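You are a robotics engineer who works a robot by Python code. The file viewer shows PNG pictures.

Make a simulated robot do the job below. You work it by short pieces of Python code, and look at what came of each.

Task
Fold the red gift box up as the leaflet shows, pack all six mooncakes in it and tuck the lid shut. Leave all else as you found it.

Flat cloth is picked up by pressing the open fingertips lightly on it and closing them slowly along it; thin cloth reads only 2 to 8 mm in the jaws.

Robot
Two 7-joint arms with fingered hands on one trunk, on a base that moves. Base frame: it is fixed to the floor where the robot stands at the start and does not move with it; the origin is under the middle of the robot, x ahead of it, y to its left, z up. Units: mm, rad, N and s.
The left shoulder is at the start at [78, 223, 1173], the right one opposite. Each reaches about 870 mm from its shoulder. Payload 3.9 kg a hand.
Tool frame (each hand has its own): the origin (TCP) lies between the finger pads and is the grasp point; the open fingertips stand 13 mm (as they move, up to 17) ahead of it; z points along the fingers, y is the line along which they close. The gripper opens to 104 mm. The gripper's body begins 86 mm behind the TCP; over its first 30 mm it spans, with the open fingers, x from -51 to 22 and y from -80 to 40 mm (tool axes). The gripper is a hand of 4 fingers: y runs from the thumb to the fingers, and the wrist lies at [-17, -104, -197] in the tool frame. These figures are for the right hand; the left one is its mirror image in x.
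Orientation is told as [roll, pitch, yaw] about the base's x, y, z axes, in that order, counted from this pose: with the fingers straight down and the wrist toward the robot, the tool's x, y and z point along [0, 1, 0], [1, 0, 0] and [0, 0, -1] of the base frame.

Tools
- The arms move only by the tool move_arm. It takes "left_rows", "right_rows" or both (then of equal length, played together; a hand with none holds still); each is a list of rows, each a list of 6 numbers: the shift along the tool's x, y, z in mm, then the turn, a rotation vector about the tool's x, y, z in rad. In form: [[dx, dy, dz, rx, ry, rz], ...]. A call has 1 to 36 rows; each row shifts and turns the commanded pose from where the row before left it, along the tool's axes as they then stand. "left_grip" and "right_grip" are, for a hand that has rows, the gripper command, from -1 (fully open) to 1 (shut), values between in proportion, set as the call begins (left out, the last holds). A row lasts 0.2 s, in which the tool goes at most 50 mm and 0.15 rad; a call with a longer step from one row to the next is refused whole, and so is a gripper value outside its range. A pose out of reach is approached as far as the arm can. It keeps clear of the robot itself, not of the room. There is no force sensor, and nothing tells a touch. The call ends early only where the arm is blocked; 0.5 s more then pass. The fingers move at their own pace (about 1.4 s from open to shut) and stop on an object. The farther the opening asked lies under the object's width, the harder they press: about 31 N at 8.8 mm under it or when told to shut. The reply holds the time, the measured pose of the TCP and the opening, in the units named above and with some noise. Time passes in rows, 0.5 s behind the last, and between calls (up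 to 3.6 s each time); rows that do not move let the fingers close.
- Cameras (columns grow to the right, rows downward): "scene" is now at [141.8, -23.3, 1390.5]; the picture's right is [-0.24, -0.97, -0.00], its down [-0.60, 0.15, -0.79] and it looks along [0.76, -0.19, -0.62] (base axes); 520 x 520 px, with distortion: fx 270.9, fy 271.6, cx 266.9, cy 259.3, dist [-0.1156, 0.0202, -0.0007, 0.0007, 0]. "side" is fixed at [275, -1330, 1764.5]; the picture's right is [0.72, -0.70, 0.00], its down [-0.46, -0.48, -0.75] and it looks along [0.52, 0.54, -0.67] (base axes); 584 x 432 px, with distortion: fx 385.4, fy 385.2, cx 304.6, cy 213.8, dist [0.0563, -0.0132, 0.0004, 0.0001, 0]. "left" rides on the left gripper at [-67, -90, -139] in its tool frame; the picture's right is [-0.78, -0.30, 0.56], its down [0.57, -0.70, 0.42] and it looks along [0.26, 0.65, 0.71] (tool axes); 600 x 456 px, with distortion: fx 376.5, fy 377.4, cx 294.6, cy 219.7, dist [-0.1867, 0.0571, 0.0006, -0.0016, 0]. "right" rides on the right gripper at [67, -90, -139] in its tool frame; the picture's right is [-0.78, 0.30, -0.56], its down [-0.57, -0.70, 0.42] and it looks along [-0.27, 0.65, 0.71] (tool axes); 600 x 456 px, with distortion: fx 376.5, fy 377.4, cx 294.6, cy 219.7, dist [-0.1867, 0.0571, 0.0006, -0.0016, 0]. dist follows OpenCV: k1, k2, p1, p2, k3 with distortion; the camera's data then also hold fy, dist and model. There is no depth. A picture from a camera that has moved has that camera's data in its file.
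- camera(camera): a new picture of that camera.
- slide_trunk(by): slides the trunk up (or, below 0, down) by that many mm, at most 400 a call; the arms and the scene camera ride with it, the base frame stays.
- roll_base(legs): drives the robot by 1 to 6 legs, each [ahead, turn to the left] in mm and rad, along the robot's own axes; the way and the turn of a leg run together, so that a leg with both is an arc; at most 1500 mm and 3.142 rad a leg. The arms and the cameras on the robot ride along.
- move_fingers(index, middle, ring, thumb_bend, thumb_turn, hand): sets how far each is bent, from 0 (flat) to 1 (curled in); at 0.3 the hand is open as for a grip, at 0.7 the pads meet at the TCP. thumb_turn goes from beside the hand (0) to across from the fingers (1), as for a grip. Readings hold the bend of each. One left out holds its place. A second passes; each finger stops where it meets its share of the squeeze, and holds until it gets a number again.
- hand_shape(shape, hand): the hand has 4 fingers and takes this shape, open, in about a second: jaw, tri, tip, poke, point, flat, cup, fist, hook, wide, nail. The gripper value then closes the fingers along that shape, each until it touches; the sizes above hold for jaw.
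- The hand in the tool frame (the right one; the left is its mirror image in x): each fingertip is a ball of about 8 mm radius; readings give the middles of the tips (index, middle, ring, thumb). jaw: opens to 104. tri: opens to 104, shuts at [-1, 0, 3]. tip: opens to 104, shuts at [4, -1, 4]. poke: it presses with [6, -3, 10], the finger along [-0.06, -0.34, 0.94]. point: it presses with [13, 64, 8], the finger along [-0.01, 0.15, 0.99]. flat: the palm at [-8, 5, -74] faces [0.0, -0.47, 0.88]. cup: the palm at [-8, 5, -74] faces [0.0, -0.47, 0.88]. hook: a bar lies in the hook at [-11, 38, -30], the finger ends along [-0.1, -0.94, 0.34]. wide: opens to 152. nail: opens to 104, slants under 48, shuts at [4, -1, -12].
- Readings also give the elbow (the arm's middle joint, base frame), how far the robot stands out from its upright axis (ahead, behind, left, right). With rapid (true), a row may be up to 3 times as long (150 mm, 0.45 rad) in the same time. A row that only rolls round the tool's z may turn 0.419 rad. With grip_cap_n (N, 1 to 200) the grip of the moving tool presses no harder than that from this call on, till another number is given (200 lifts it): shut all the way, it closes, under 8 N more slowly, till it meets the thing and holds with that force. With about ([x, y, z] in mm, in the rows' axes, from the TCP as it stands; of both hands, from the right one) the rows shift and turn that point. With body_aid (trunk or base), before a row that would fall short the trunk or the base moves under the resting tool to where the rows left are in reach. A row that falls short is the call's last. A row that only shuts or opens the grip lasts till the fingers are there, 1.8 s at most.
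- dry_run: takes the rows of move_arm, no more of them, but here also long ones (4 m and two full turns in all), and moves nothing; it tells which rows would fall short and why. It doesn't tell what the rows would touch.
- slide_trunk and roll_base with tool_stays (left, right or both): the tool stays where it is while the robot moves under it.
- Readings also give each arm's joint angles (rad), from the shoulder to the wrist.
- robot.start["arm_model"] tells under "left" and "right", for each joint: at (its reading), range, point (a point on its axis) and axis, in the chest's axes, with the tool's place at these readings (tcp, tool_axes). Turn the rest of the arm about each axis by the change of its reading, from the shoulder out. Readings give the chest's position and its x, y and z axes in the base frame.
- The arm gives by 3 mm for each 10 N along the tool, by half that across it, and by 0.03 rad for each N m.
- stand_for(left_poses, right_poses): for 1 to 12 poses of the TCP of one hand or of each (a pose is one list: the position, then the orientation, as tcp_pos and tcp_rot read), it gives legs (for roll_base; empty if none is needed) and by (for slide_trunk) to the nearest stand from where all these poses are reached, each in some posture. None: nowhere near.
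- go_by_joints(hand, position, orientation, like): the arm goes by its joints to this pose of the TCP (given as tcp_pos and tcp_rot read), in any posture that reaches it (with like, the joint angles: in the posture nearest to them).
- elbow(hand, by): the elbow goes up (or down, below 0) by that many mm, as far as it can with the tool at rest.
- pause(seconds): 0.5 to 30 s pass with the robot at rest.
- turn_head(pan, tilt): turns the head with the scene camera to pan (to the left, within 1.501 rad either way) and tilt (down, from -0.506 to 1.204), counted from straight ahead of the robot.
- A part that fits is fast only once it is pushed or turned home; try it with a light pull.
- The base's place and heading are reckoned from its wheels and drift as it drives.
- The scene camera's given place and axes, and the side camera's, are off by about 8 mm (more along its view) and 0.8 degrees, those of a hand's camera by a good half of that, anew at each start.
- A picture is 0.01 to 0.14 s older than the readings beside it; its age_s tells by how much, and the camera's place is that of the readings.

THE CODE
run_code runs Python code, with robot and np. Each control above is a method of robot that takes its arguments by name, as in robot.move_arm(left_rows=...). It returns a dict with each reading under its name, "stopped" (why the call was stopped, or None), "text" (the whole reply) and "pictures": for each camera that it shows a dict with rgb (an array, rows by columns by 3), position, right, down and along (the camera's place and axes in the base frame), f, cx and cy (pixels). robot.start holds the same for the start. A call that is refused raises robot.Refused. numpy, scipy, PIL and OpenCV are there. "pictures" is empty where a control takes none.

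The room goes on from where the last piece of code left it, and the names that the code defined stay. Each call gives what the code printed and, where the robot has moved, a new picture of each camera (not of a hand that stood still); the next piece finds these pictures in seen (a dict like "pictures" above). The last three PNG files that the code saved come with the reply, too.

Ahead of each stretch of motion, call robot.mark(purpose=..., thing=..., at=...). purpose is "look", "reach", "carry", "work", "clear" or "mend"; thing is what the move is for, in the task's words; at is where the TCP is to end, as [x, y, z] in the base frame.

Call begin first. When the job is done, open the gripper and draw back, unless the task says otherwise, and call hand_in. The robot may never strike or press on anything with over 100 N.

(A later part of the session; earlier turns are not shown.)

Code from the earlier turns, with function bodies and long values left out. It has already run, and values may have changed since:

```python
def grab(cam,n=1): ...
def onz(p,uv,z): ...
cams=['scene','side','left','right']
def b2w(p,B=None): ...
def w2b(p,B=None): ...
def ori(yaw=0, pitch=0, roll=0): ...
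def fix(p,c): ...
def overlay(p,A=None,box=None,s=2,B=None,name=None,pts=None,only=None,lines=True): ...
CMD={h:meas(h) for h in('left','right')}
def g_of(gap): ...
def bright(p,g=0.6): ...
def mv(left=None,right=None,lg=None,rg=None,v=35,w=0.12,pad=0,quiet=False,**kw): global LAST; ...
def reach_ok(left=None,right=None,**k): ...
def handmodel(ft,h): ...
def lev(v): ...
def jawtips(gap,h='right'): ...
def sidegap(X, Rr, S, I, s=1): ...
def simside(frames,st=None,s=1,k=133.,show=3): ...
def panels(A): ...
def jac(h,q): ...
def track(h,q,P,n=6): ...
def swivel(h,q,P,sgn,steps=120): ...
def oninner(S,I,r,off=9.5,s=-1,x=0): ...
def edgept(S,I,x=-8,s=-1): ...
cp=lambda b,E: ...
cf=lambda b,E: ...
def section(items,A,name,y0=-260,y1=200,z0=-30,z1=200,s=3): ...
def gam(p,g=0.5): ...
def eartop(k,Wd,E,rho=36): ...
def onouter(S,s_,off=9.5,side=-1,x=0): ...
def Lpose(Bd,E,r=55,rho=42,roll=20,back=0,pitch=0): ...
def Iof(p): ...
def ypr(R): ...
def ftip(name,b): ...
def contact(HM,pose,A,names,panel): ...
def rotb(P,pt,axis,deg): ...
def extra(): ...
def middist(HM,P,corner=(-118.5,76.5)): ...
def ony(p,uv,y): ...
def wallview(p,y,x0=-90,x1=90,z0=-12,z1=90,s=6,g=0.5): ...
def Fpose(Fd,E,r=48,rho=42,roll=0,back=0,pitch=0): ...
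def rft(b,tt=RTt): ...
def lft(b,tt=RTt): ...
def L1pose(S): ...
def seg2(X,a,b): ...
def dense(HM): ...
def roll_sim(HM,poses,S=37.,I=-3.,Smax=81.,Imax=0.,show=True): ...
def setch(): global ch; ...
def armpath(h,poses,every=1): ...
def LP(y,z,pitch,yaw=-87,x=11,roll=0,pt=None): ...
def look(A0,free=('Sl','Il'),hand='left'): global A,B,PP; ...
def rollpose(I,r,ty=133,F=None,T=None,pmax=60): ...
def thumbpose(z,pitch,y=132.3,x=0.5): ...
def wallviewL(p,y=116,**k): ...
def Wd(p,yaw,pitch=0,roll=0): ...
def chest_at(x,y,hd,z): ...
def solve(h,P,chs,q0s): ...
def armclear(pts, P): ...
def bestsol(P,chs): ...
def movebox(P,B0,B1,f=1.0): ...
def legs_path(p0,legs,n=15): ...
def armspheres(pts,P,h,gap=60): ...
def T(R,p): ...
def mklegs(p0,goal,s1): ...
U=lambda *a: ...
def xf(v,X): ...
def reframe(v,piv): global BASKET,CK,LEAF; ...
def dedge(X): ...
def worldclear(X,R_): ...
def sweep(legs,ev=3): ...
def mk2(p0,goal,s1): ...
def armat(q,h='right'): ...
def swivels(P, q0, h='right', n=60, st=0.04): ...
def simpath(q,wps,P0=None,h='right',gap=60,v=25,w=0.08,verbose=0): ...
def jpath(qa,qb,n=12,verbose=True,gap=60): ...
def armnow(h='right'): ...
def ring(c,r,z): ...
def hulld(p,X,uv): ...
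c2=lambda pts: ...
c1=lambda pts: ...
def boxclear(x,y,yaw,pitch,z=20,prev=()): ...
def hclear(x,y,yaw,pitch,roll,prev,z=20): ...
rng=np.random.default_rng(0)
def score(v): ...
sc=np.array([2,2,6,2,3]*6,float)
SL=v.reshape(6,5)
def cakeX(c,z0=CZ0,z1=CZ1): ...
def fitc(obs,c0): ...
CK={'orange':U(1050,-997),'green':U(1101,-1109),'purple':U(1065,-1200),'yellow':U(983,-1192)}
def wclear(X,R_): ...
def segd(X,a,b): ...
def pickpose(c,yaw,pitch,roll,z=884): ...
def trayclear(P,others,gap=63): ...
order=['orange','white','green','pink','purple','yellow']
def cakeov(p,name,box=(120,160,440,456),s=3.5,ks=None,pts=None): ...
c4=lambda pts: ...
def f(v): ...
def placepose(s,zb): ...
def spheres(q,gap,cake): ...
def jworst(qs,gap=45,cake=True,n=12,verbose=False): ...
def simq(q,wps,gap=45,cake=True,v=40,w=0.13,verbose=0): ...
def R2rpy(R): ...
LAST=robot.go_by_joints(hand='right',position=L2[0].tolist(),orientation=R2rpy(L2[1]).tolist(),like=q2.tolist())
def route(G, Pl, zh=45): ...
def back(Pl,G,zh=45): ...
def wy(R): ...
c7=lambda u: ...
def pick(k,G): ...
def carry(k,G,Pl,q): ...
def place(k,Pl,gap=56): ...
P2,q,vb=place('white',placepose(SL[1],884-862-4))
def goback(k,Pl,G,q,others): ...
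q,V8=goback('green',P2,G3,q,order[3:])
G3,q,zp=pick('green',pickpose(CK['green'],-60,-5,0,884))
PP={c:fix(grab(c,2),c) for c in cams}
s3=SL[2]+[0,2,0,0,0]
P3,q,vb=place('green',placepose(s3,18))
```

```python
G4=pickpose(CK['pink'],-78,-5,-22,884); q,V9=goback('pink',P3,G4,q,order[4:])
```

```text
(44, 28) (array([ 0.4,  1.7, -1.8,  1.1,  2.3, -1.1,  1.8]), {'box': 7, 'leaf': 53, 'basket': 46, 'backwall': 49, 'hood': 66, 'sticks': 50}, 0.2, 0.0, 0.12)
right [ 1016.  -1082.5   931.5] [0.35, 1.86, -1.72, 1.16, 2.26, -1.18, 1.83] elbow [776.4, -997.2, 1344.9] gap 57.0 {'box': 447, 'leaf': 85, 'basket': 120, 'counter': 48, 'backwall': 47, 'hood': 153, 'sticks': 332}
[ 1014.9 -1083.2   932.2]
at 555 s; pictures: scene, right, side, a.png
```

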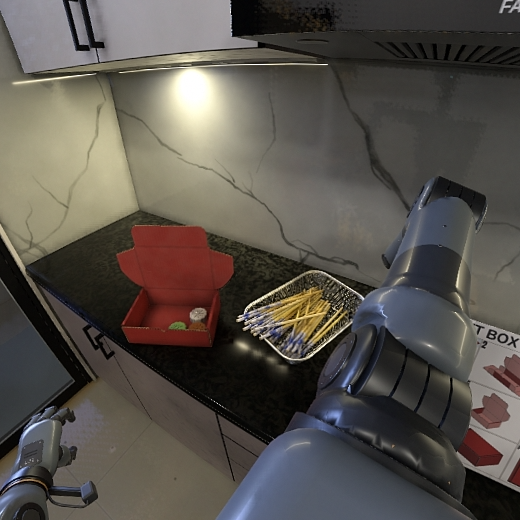

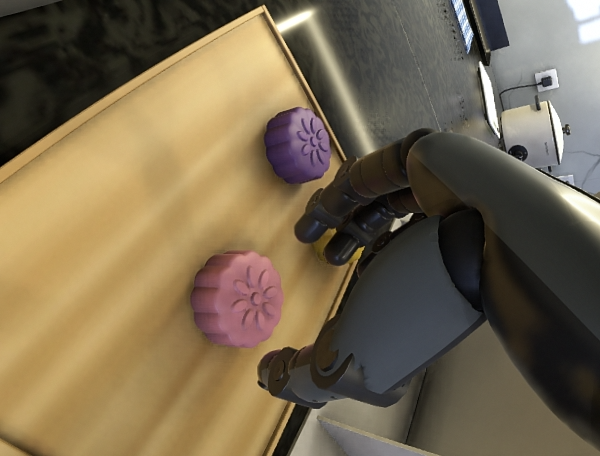

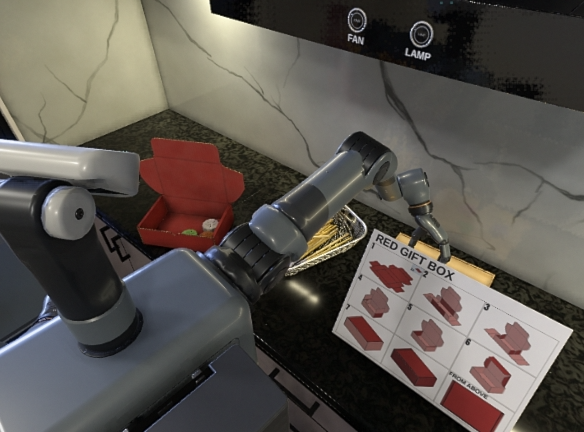

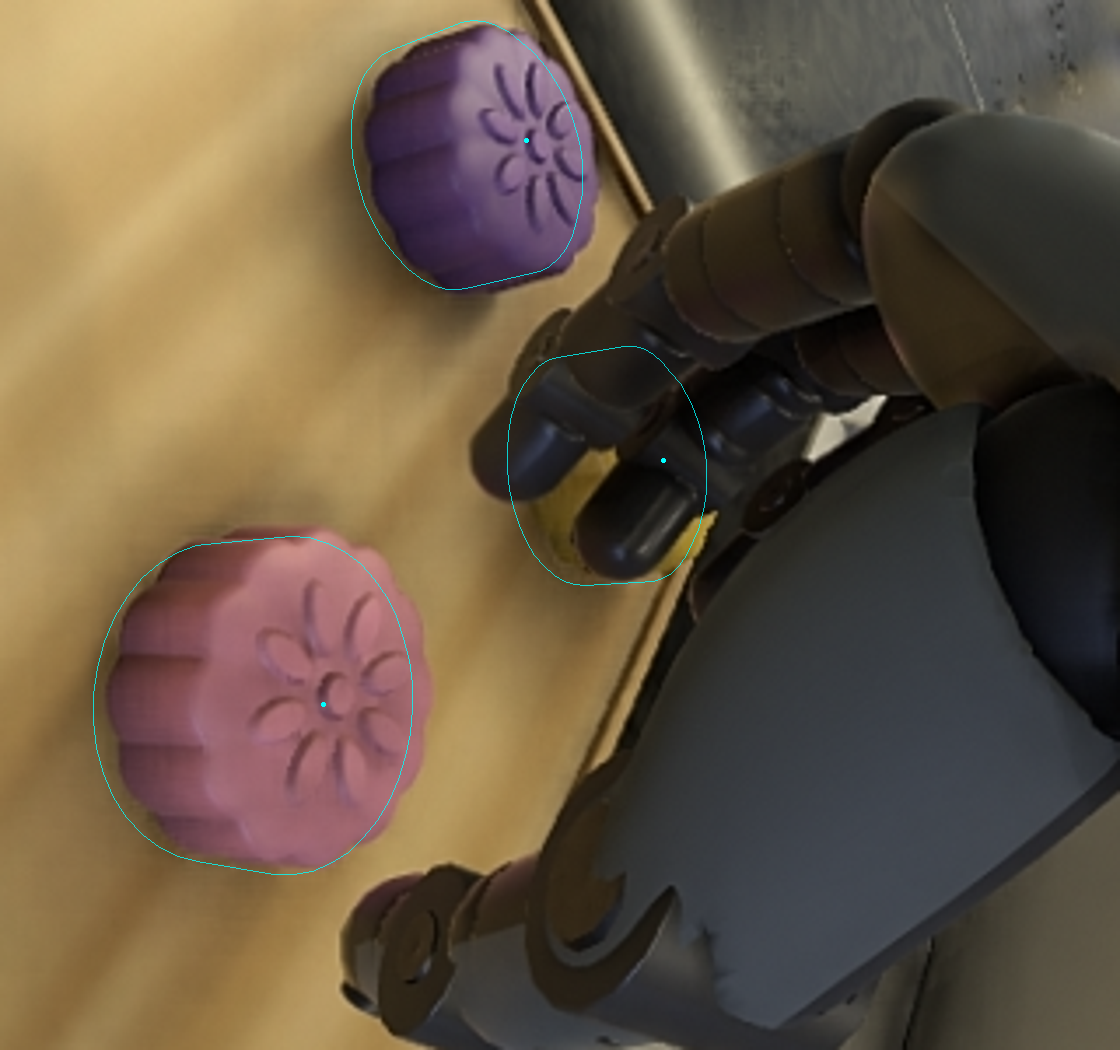

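```python
CK['pink']=onz(V9,c7((338,694)),897.5)[0,:2]; CK['purple']=onz(V9,c7((537,147)),897)[0,:2]; print(CK['pink'],CK['purple'])
G4,q,zp=pick('pink',pickpose(CK['pink'],-78,-5,-22,884))
P4=placepose(SL[3],18.5); q=carry('pink',G4,P4,q)
PP={c:fix(grab(c,2),c) for c in cams}; overlay(bright(PP['right']),s=2,name='a.png',pts=b2w(np.c_[SL[:4,:2],[29]*4]))
```

```text
[ 1013.7 -1086.3] [ 1055.8 -1197. ]
right [ 1015.  -1084.1   888.1] [0.31, 1.73, -1.72, 1.06, 2.29, -1.14, 1.83] elbow [778.4, -988.0, 1303.5] gap 56.9 {'box': 431, 'leaf': 55, 'basket': 98, 'counter': 5, 'backwall': 48, 'hood': 189, 'sticks': 305}
right [ 1015.2 -1084.    887.8] [0.31, 1.73, -1.73, 1.06, 2.28, -1.14, 1.83] elbow [779.1, -988.3, 1306.5] gap 45.3 {'box': 430, 'leaf': 54, 'basket': 96, 'counter': 4, 'backwall': 48, 'hood': 190, 'sticks': 304}
[[9.7, 31.1, 4.2], [-10.8, 31.5, 4.1], [-32.4, 26.1, -0.5], [0.1, -31.0, 3.2]]
(array([ 0.6,  1. , -0.6,  1.3,  1.4, -0.9, -1.3]), {'box': 14, 'leaf': 71, 'basket': 39, 'backwall': 49, 'hood': 11, 'sticks': 38}, 0.16, 0.001, 0.47)
Traceback (most recent call last):
  File "code315", line 4, in <module>
    P4=placepose(SL[3],18.5); q=carry('pink',G4,P4,q)
                                ~~~~~^^^^^^^^^^^^^^^^
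  File "code308", line 10, in carry
    rt=route(G,Pl); r=simq(q,rt+[Pl]); print(r); assert r[2]>0.1 and r[3]<0.01 and min(v for k_,v in r[1].items() if k_!='box')>12 and reach_ok(right=rt,w=0.14)
                                                        ^^^^^^^^^^^^^^^^^^^^^^^^^^^^^^^^^^^^^^^^^^^^^^^^^^^^^^^^^^^^^^^^^^^^^^^^^^^^^^^^^^^^^^^^^^^^^^^^^^^^^^^^
AssertionError
at 557 s; pictures: scene, right, side
```

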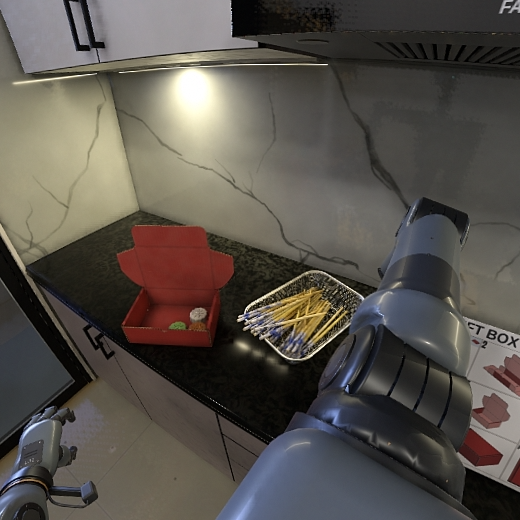

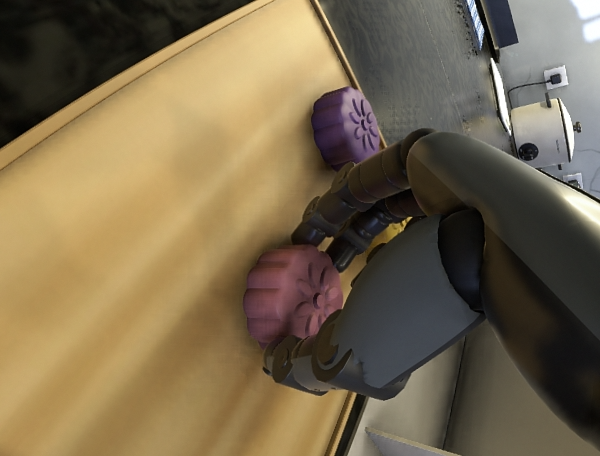

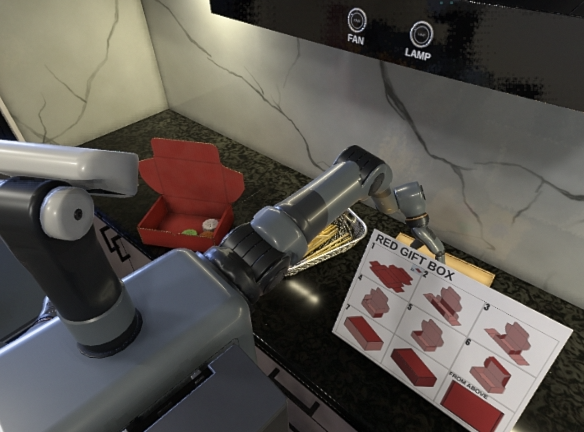

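```python
FR=[0.04,0.15,0.48,0.85]; VIA=[U(1025,-915,1022),U(915,-765,1045),U(745,-640,1055)]
def route(G,Pl,zh=45):
    y0=wy(G[1]); y1=wy(Pl[1]); o=lambda t:ori(*(y0+(y1-y0)*t)); d=np.clip((-G[0][1]-960)*0.45,0,200)
    ent=b2w(U(min(w2b(Pl[0])[0],10)-10,np.clip(w2b(Pl[0])[1]-35,-110,-30),180))
    return [(G[0]+[0,0,zh],G[1],30),(U(G[0][0]*0.6+1035*0.4,G[0][1]+20+d,992),o(FR[0]),42),(VIA[0],o(FR[1]),48),(VIA[1],o(FR[2]),48),(VIA[2],o(FR[3]),48),(ent,o(FR[4] if len(FR)>4 else 1),48),(Pl[0]+[0,0,95],Pl[1],40)]
q=np.array(LAST['right_joint angles'])
for FR in([0.04,0.15,0.48,0.85],[0,0.05,0.25,0.6,0.9],[0,0.02,0.15,0.5,0.85],[0.02,0.1,0.35,0.7,0.95],[0.15,0.35,0.7,0.95],[0.25,0.5,0.85,1]):
    r=simq(q,route(G4,P4)+[P4]); print(FR,r[0].round(2).tolist(),r[1:])
```

```text
[0.04, 0.15, 0.48, 0.85] [0.55, 0.99, -0.62, 1.33, 1.43, -0.9, -1.28] ({'box': 14, 'leaf': 71, 'basket': 39, 'backwall': 49, 'hood': 11, 'sticks': 38}, 0.16, 0.001, 0.47)
[0, 0.05, 0.25, 0.6, 0.9] [0.84, 1.17, -1.14, 1.34, 1.79, -0.65, -1.3] ({'box': 14, 'leaf': 71, 'basket': 40, 'backwall': 36, 'hood': 100, 'sticks': 38}, 0.17, 0.0, 0.22)
[0, 0.02, 0.15, 0.5, 0.85] [0.87, 1.18, -1.19, 1.34, 1.82, -0.64, -1.3] ({'box': 14, 'leaf': 71, 'basket': 40, 'backwall': 36, 'hood': 121, 'sticks': 38}, 0.26, 0.0, 0.26)
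[0.02, 0.1, 0.35, 0.7, 0.95] [0.8, 1.16, -1.09, 1.34, 1.75, -0.68, -1.29] ({'box': 14, 'leaf': 71, 'basket': 41, 'backwall': 45, 'hood': 70, 'sticks': 38}, 0.13, 0.0, 0.22)
[0.15, 0.35, 0.7, 0.95] [-1.03, 2.37, 0.3, 1.78, -0.23, 0.16, 1.17] ({'box': 26, 'leaf': 71, 'basket': 36, 'backwall': 49, 'hood': 19, 'sticks': 40}, 0.12, 0.458, 1.01)
[0.25, 0.5, 0.85, 1] [0.78, 1.1, -1.14, 0.95, -0.98, 0.73, 1.31] ({'box': 14, 'leaf': 71, 'basket': 36, 'backwall': 49, 'hood': 28, 'sticks': 38}, 0.11, 0.0, 0.17)
at 557 s; pictures: none, as the robot has not moved
```

```python
FR=[0.01,0.06,0.26,0.6,0.9]
q=carry('pink',G4,P4,q)
PP={c:fix(grab(c,2),c) for c in cams}; overlay(bright(PP['right']),s=2,name='a.png',pts=b2w(np.c_[SL[:4,:2],[29]*4]))
```

```text
(array([ 0.8,  1.2, -1.1,  1.3,  1.8, -0.7, -1.3]), {'box': 14, 'leaf': 71, 'basket': 40, 'backwall': 40, 'hood': 98, 'sticks': 38}, 0.17, 0.0, 0.22)
right [ 664.7 -430.   978.3] [0.95, 1.35, -1.15, 1.54, 1.81, -0.74, -1.18] elbow [744.5, -849.5, 1284.6] gap 44.5 {'box': 25, 'leaf': 184, 'basket': 128, 'counter': 93, 'backwall': 373, 'hood': 212, 'sticks': 101}
[ 667.4 -426.9  978.7]
at 566 s; pictures: scene, right, side, a.png
```

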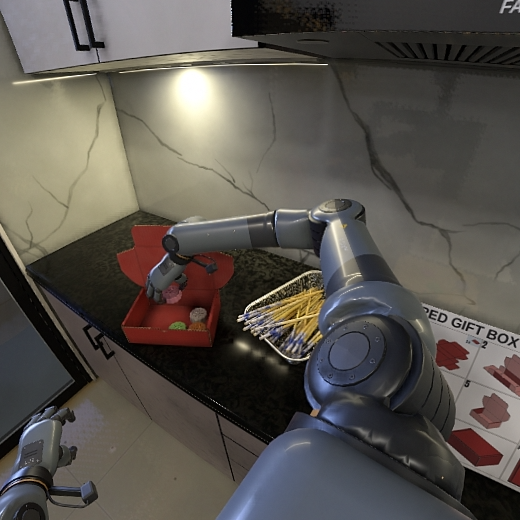

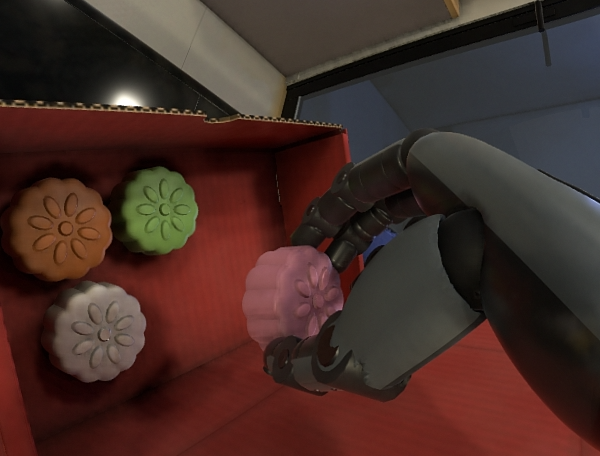

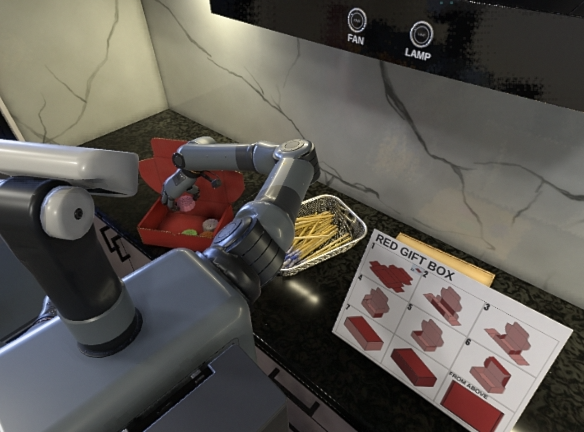

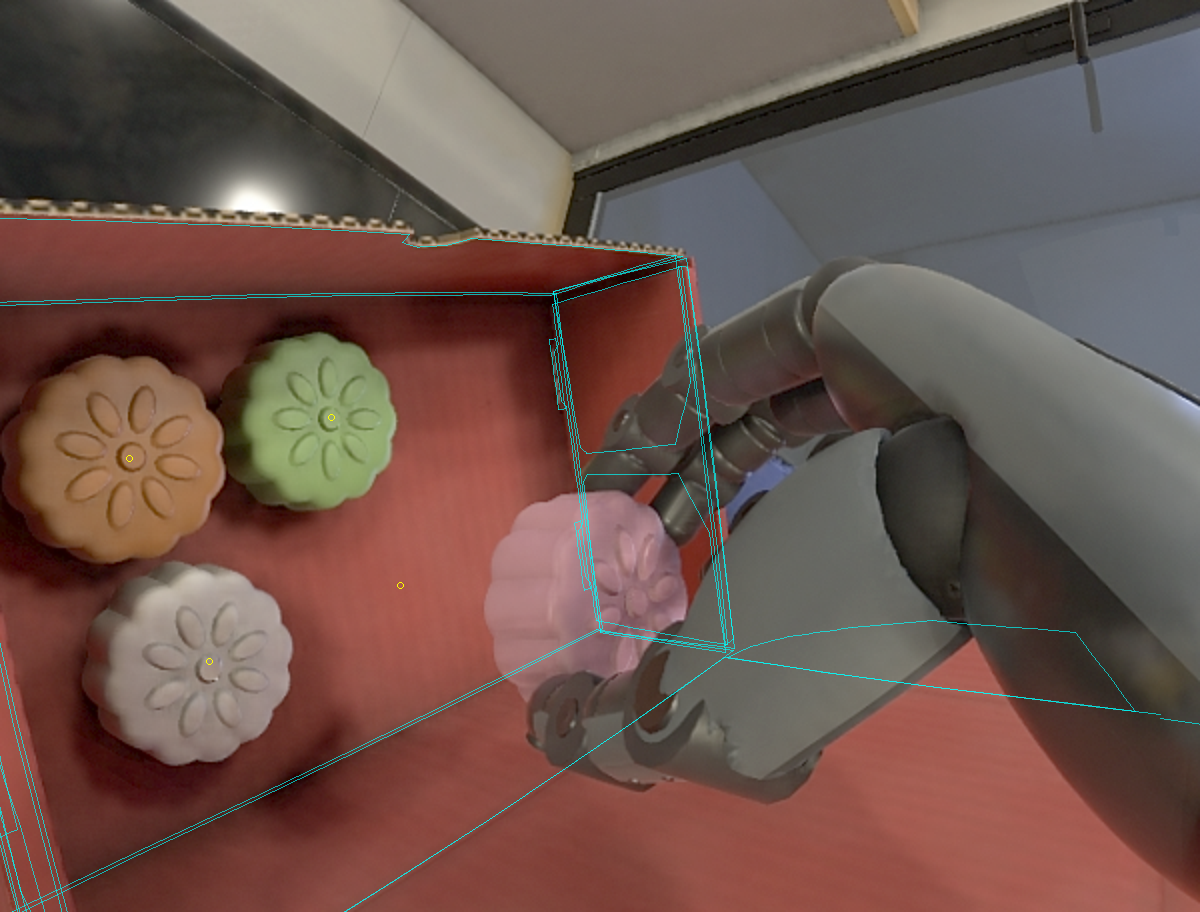

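```python
P4,q,vb=place('pink',placepose(SL[3]+[1,1,0,0,0],18.5))
TRAY=np.array([[1123.5,-953],[915.6,-981.6],[955,-1266],[1163,-1236]])
print(onz(V9,np.array([[263,7],[346,157.]]),875),onz(V8,U(460,343),875))
for yw in(-95,-85,-75,-65):
    G5=pickpose(CK['purple'],yw,-4,0,885); r=simq(q,back(P4,G5)+[G5],gap=60,cake=False); print(yw,trayclear(G5,order[5:],58),r[0].round(2).tolist(),r[1:])
    P5=placepose(SL[4],19); r2=simq(r[0],route(G5,P5)+[P5]); print('    ',r2[0].round(2).tolist(),r2[1:])
```

```text
right [ 669.9 -423.5  885.4] [0.87, 1.17, -1.18, 1.32, 1.83, -0.65, -1.32] elbow [723.9, -830.7, 1235.4] gap 44.4 {'box': 12, 'leaf': 182, 'basket': 42, 'counter': 0, 'backwall': 381, 'hood': 251, 'sticks': 40}
right [ 670.2 -423.2  885. ] [0.87, 1.17, -1.18, 1.32, 1.83, -0.65, -1.32] elbow [723.9, -830.7, 1235.4] gap 55.5 {'box': 11, 'leaf': 181, 'basket': 43, 'counter': 0, 'backwall': 380, 'hood': 251, 'sticks': 40}
[[ 1156.5 -1246.5   875. ]
 [ 1013.9 -1268.    875. ]] [[  973.1 -1269.3   875. ]]
-95 (3, 19) [0.38, 1.66, -2.23, 0.95, 2.77, -0.82, 1.94] ({'box': 12, 'leaf': 43, 'basket': 51, 'backwall': 40, 'hood': 86, 'sticks': 55}, 0.1, 0.0, 0.24)
     [1.05, 1.06, -1.51, 1.42, 0.96, -0.72, 1.15] ({'box': 18, 'leaf': 62, 'basket': 45, 'backwall': 40, 'hood': 96, 'sticks': 44}, 0.16, 0.0, 0.26)
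-85 (1, 27) [0.48, 1.71, -2.32, 1.09, 2.65, -0.65, 1.88] ({'box': 12, 'leaf': 46, 'basket': 50, 'backwall': 54, 'hood': 80, 'sticks': 55}, 0.17, 0.0, 0.24)
     [1.04, 1.06, -1.5, 1.42, 0.96, -0.72, 1.14] ({'box': 18, 'leaf': 62, 'basket': 45, 'backwall': 54, 'hood': 87, 'sticks': 44}, 0.19, 0.0, 0.29)
-75 (0, 36) [0.56, 1.76, -2.4, 1.21, 2.53, -0.5, 1.84] ({'box': 12, 'leaf': 45, 'basket': 50, 'backwall': 71, 'hood': 73, 'sticks': 54}, 0.16, 0.0, 0.22)
     [1.04, 1.06, -1.49, 1.42, 0.96, -0.72, 1.14] ({'box': 18, 'leaf': 60, 'basket': 45, 'backwall': 71, 'hood': 80, 'sticks': 44}, 0.11, 0.0, 0.27)
-65 (-1, 30) [0.62, 1.8, -2.47, 1.3, 2.38, -0.34, 1.82] ({'box': 12, 'leaf': 42, 'basket': 50, 'backwall': 89, 'hood': 66, 'sticks': 54}, 0.1, 0.0, 0.2)
     [1.03, 1.06, -1.47, 1.42, 0.95, -0.73, 1.13] ({'box': 18, 'leaf': 56, 'basket': 46, 'backwall': 89, 'hood': 72, 'sticks': 44}, 0.03, 0.0, 0.21)
at 569 s; pictures: scene, right, side, a.png, b.png
```

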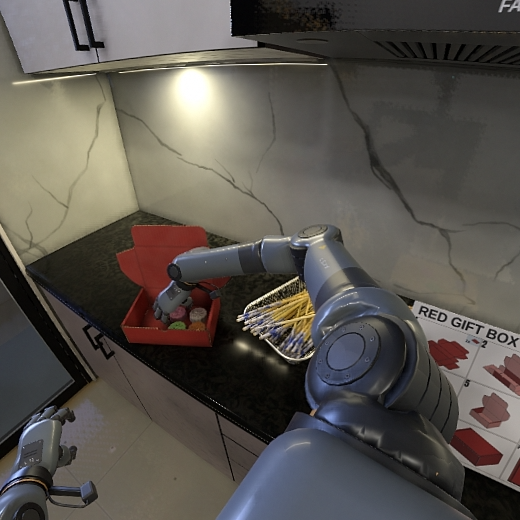

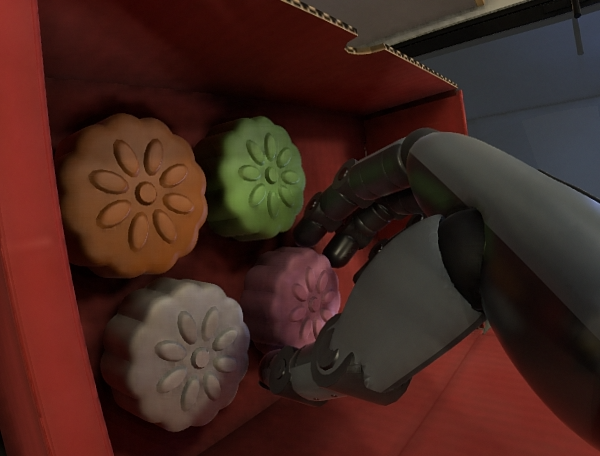

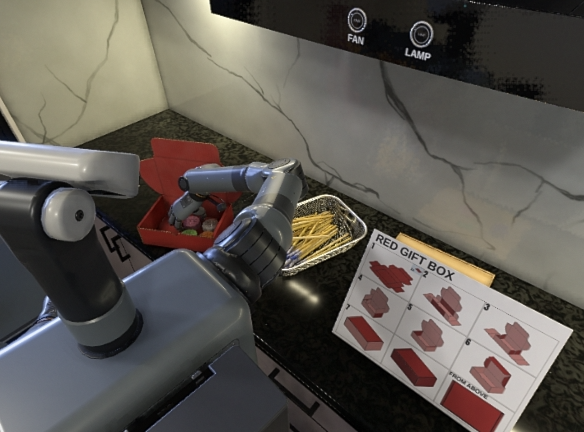

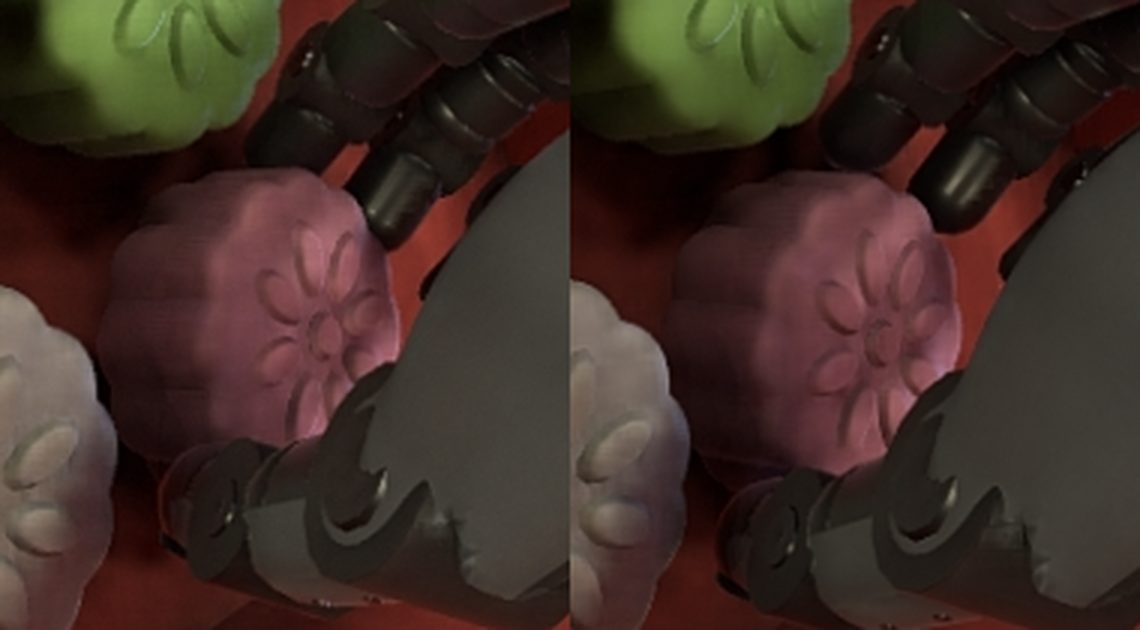

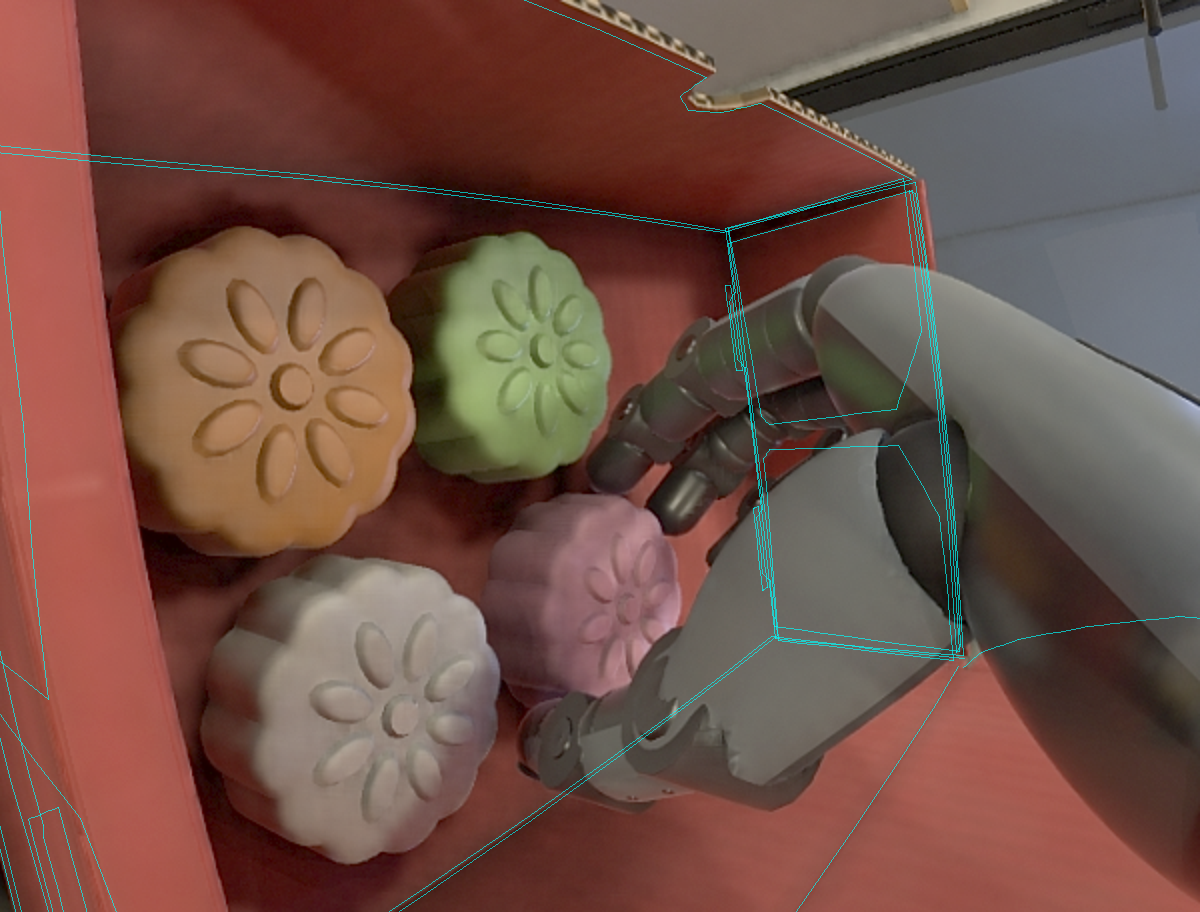

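```python
TRAY=np.array([[1123.5,-953],[915.6,-981.6],[955,-1272],[1160,-1245]])
G5=pickpose(CK['purple'],-82,-4,-2,884); q,V10=goback('purple',P4,G5,q,order[5:])
```

```text
(5, 30) (array([ 0.5,  1.7, -2.3,  1.1,  2.7, -0.7,  1.8]), {'box': 12, 'leaf': 46, 'basket': 50, 'backwall': 54, 'hood': 80, 'sticks': 54}, 0.17, 0.0, 0.25)
right [ 1057.7 -1197.4   934.6] [0.52, 1.88, -2.25, 1.2, 2.46, -0.7, 1.87] elbow [772.9, -1004.8, 1351.4] gap 59.1 {'box': 491, 'leaf': 80, 'basket': 217, 'counter': 54, 'backwall': 53, 'hood': 147, 'sticks': 362}
[ 1056.1 -1196.4   932.5]
at 579 s; pictures: scene, right, side, a.png
```

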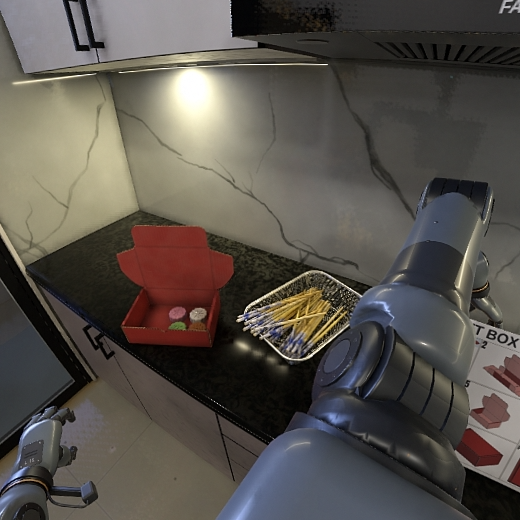

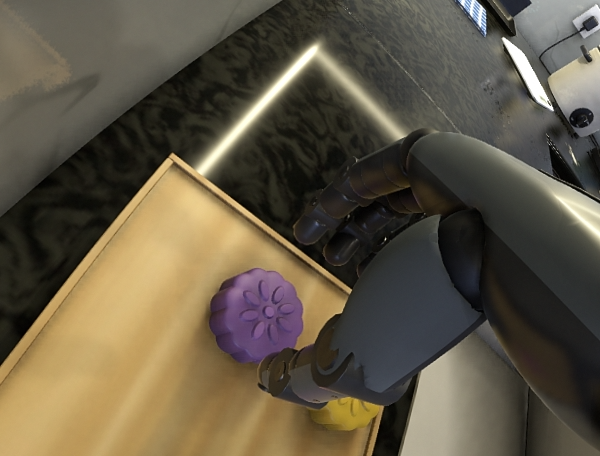

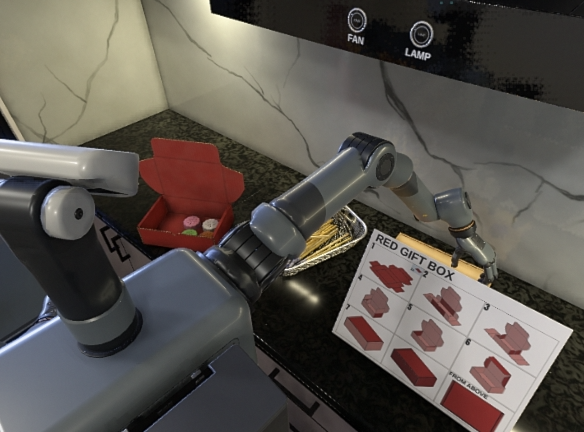

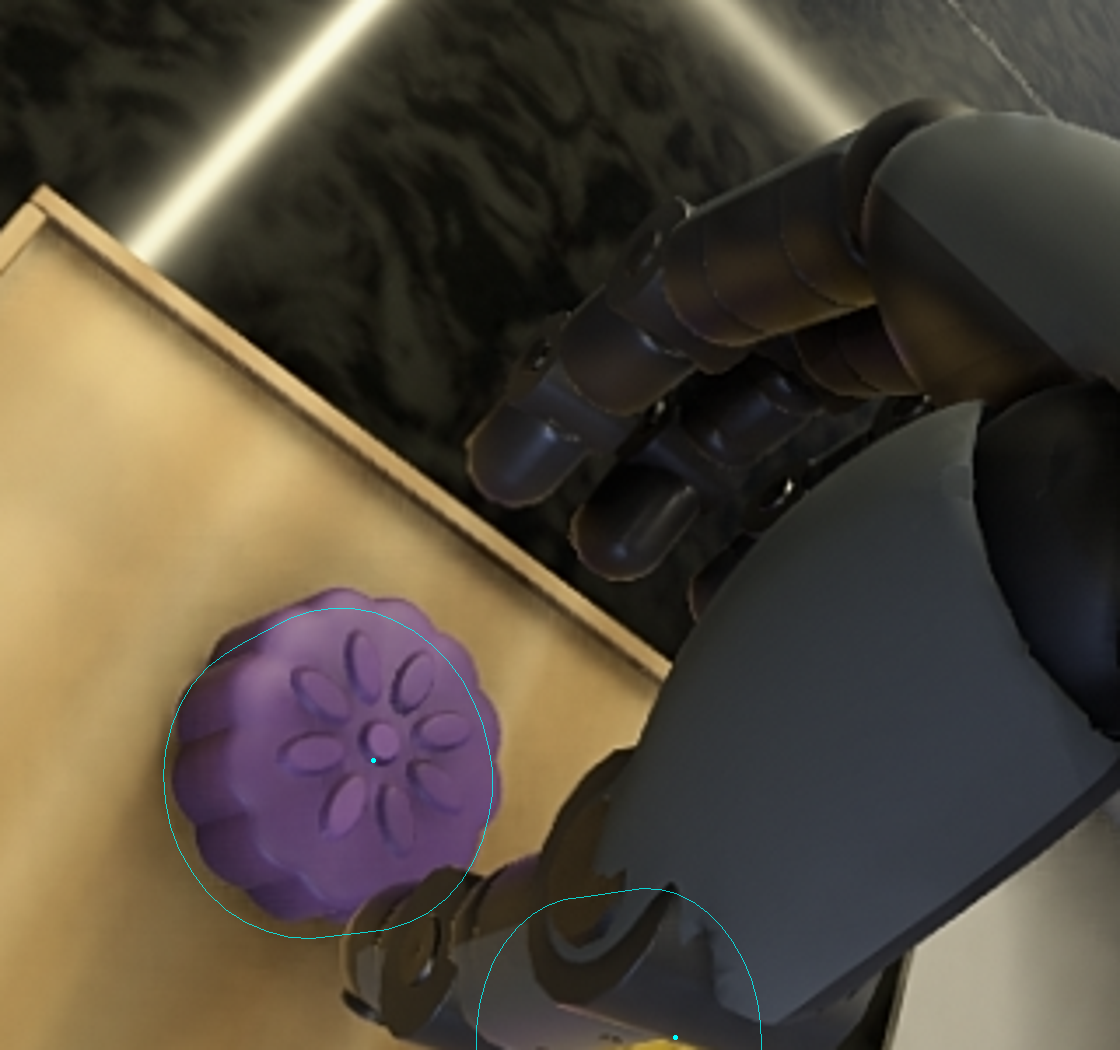

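```python
CK['purple']=onz(V10,c7((381,742)),897)[0,:2]; print(CK['purple'])
HM=handmodel(jawtips(56),'right'); nm_,C_,Rr_=HM
SL[:4,:2]=[[-34,-75],[24,-66],[-35,-16],[22,0]]
def score2(v):
    S_=SL.copy(); S_[4:]=v.reshape(2,5); t=[]
    for i in(4,5):
        dw,dc=hclear(*S_[i],S_[:i,:2]); t+=[dw-2,dc+1,76-26-S_[i,0]]
        for j in range(i): t.append(np.hypot(*(S_[i,:2]-S_[j,:2]))-52+1)
    return np.log(np.exp(-np.array(t)/1.2).sum())*1.2
v=SL[4:].ravel().copy(); fb=score2(v); lo2=np.array([-36,0,20,-8,-6,-36,0,60,-6,-25.]); hi2=np.array([45,76,110,2,2,45,76,128,6,-10.])
for it in range(6000):
    u=np.clip(v+rng.normal(size=10)*sc[:10]*(rng.random(10)<0.3)*rng.choice([0.3,1,3]),lo2,hi2); fu=score2(u)
    if fu<fb: v,fb=u,fu
SL[4:]=v.reshape(2,5)
for i in(4,5): print(SL[i].round().tolist(),np.round(hclear(*SL[i],SL[:i,:2]),1),[round(np.hypot(*(SL[i,:2]-SL[j,:2]))-52) for j in range(i)])
G5,q,zp=pick('purple',pickpose(CK['purple'],-82,-4,-2,884))
P5=placepose(SL[4],18); q=carry('purple',G5,P5,q)
PP={c:fix(grab(c,2),c) for c in cams}; overlay(bright(PP['right']),s=2,name='a.png',pts=b2w(np.c_[SL[:,:2],[29]*6]))
```

```text
[ 1056.8 -1199.8]
[-22.0, 54.0, 37.0, -6.0, 2.0] [17.6 15.5] [78, 77, 20, 18]
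[45.0, 50.0, 114.0, -3.0, -25.0] [5.6 2.9] [96, 66, 52, 3, 15]
right [ 1057.2 -1199.    886.6] [0.3, 1.73, -2.1, 1.09, 2.57, -0.66, 1.86] elbow [782.0, -1000.4, 1304.4] gap 59.1 {'box': 463, 'leaf': 46, 'basket': 186, 'counter': 6, 'backwall': 54, 'hood': 190, 'sticks': 341}
right [ 1057.2 -1198.5   886.2] [0.3, 1.73, -2.1, 1.1, 2.56, -0.66, 1.86] elbow [782.0, -1000.4, 1304.4] gap 47.5 {'box': 463, 'leaf': 45, 'basket': 185, 'counter': 5, 'backwall': 55, 'hood': 190, 'sticks': 340}
[[9.7, 31.8, 3.5], [-10.7, 32.5, 3.7], [-32.1, 27.0, 0.0], [0.1, -30.8, 2.9]]
(array([ 0.9,  1. , -1.3,  1.4,  0.8, -0.8,  1.2]), {'box': 20, 'leaf': 61, 'basket': 44, 'backwall': 54, 'hood': 80, 'sticks': 44}, 0.2, 0.0, 0.21)
right [ 602.1 -404.5  977.5] [0.93, 1.15, -1.13, 1.6, 0.92, -1.03, 1.15] elbow [718.7, -814.8, 1241.7] gap 45.8 {'box': 38, 'leaf': 199, 'basket': 203, 'counter': 96, 'backwall': 398, 'hood': 246, 'sticks': 170}
[ 602.3 -400.9  978.6]
at 588 s; pictures: scene, right, side, a.png
```

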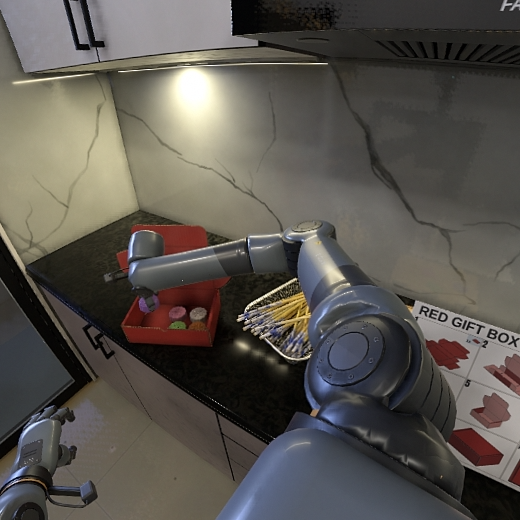

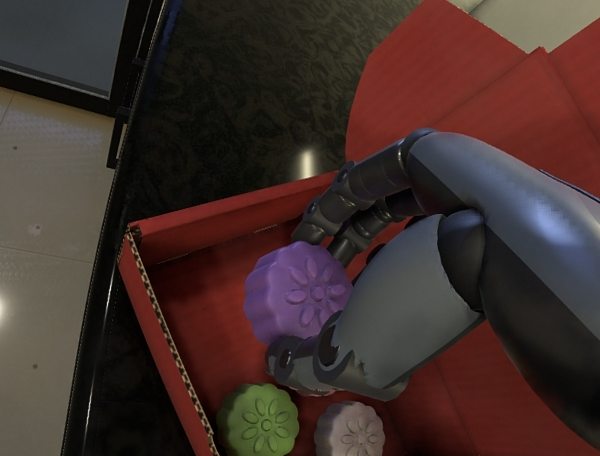

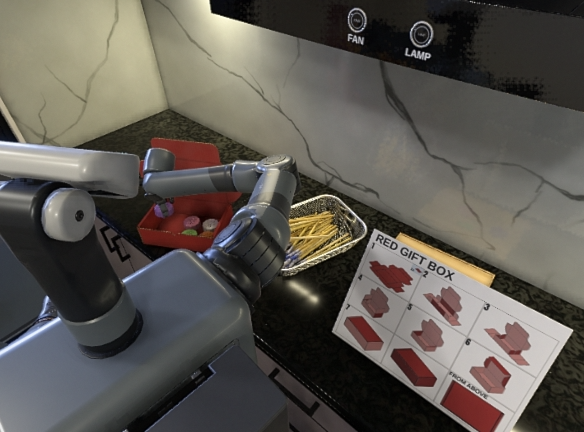

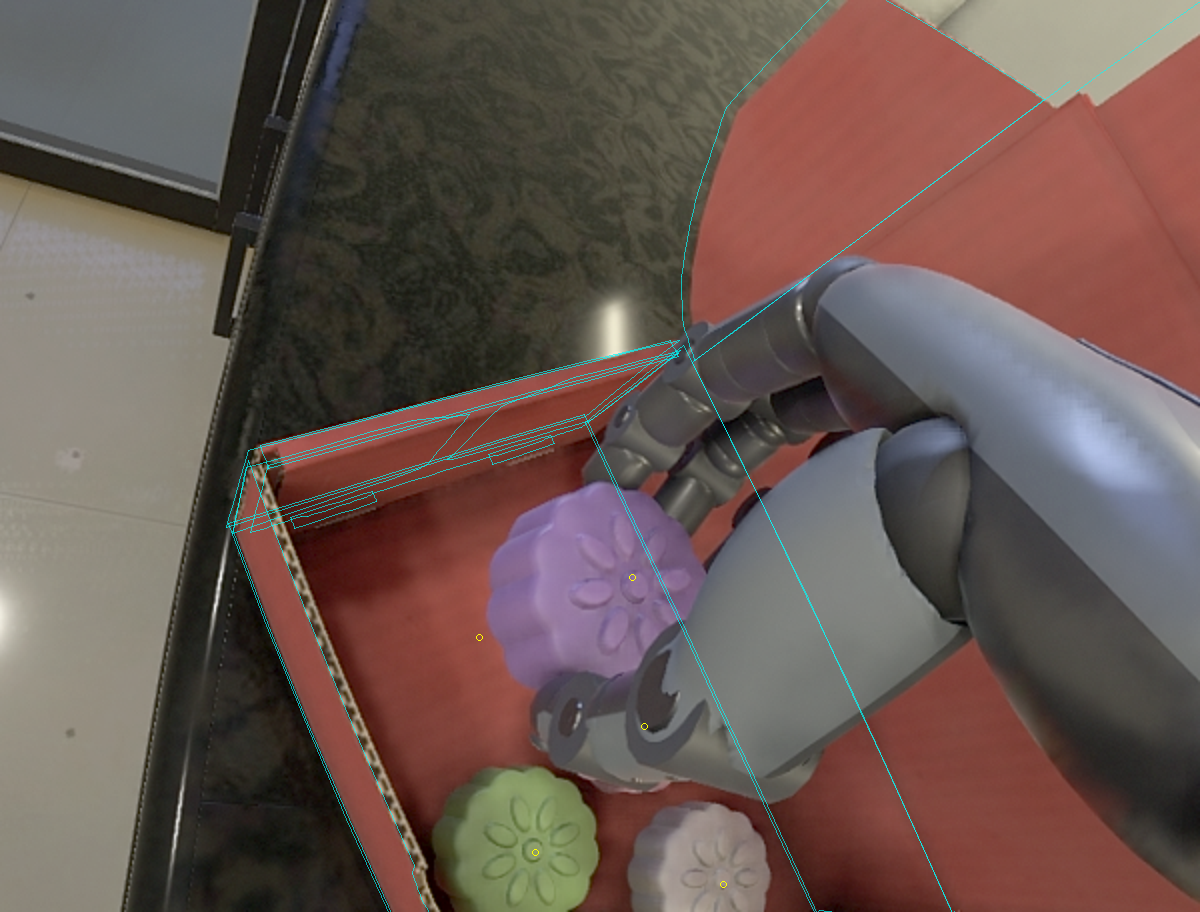

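```python
SL[4]=[-31,52,39,-7,1]; print(hclear(*SL[4],SL[:4,:2]))
P5,q,vb=place('purple',placepose(SL[4],18))
for yw in(-90,-80,-70):
    G6=pickpose(CK['yellow'],yw,-3,-24,884); r=simq(q,back(P5,G6)+[G6],gap=60,cake=False); print(yw,trayclear(G6,[],58),r[0].round(2).tolist(),r[1:])
    P6=placepose(SL[5],18); r2=simq(r[0],route(G6,P6)+[P6]); print('    ',r2[0].round(2).tolist(),r2[1:])
```

```text
(np.float64(9.243760543354746), np.float64(14.55854690777467))
right [ 592.9 -407.7  883.7] [0.85, 1.0, -1.21, 1.43, 0.79, -0.89, 1.17] elbow [695.9, -806.7, 1197.6] gap 45.7 {'box': 9, 'leaf': 200, 'basket': 150, 'counter': 1, 'backwall': 418, 'hood': 272, 'sticks': 100}
right [ 594.1 -407.3  882. ] [0.85, 1.0, -1.21, 1.42, 0.79, -0.89, 1.17] elbow [697.1, -805.6, 1199.7] gap 56.3 {'box': 7, 'leaf': 200, 'basket': 149, 'counter': 0, 'backwall': 419, 'hood': 273, 'sticks': 100}
-90 (8, 99) [0.04, 1.68, -1.73, 0.97, 2.59, -1.14, 1.71] ({'box': 7, 'leaf': 39, 'basket': 50, 'backwall': 22, 'hood': 118, 'sticks': 52}, 0.28, 0.0, 0.21)
     [0.89, 1.03, -1.17, 1.16, 1.69, -0.51, -1.05] ({'box': 4, 'leaf': 50, 'basket': 43, 'backwall': 28, 'hood': 119, 'sticks': 41}, 0.19, 0.0, 0.31)
-80 (9, 99) [0.13, 1.76, -1.8, 1.14, 2.45, -0.98, 1.7] ({'box': 7, 'leaf': 43, 'basket': 50, 'backwall': 40, 'hood': 109, 'sticks': 51}, 0.3, 0.0, 0.18)
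     [0.89, 1.03, -1.16, 1.16, 1.68, -0.51, -1.05] ({'box': 4, 'leaf': 56, 'basket': 43, 'backwall': 48, 'hood': 109, 'sticks': 41}, 0.17, 0.0, 0.3)
-70 (13, 99) [0.19, 1.82, -1.86, 1.3, 2.27, -0.84, 1.72] ({'box': 7, 'leaf': 42, 'basket': 50, 'backwall': 61, 'hood': 95, 'sticks': 51}, 0.28, 0.0, 0.16)
     [0.88, 1.03, -1.16, 1.16, 1.68, -0.51, -1.05] ({'box': 4, 'leaf': 55, 'basket': 43, 'backwall': 70, 'hood': 95, 'sticks': 40}, 0.15, 0.0, 0.38)
at 591 s; pictures: scene, right, side, a.png, b.png
```

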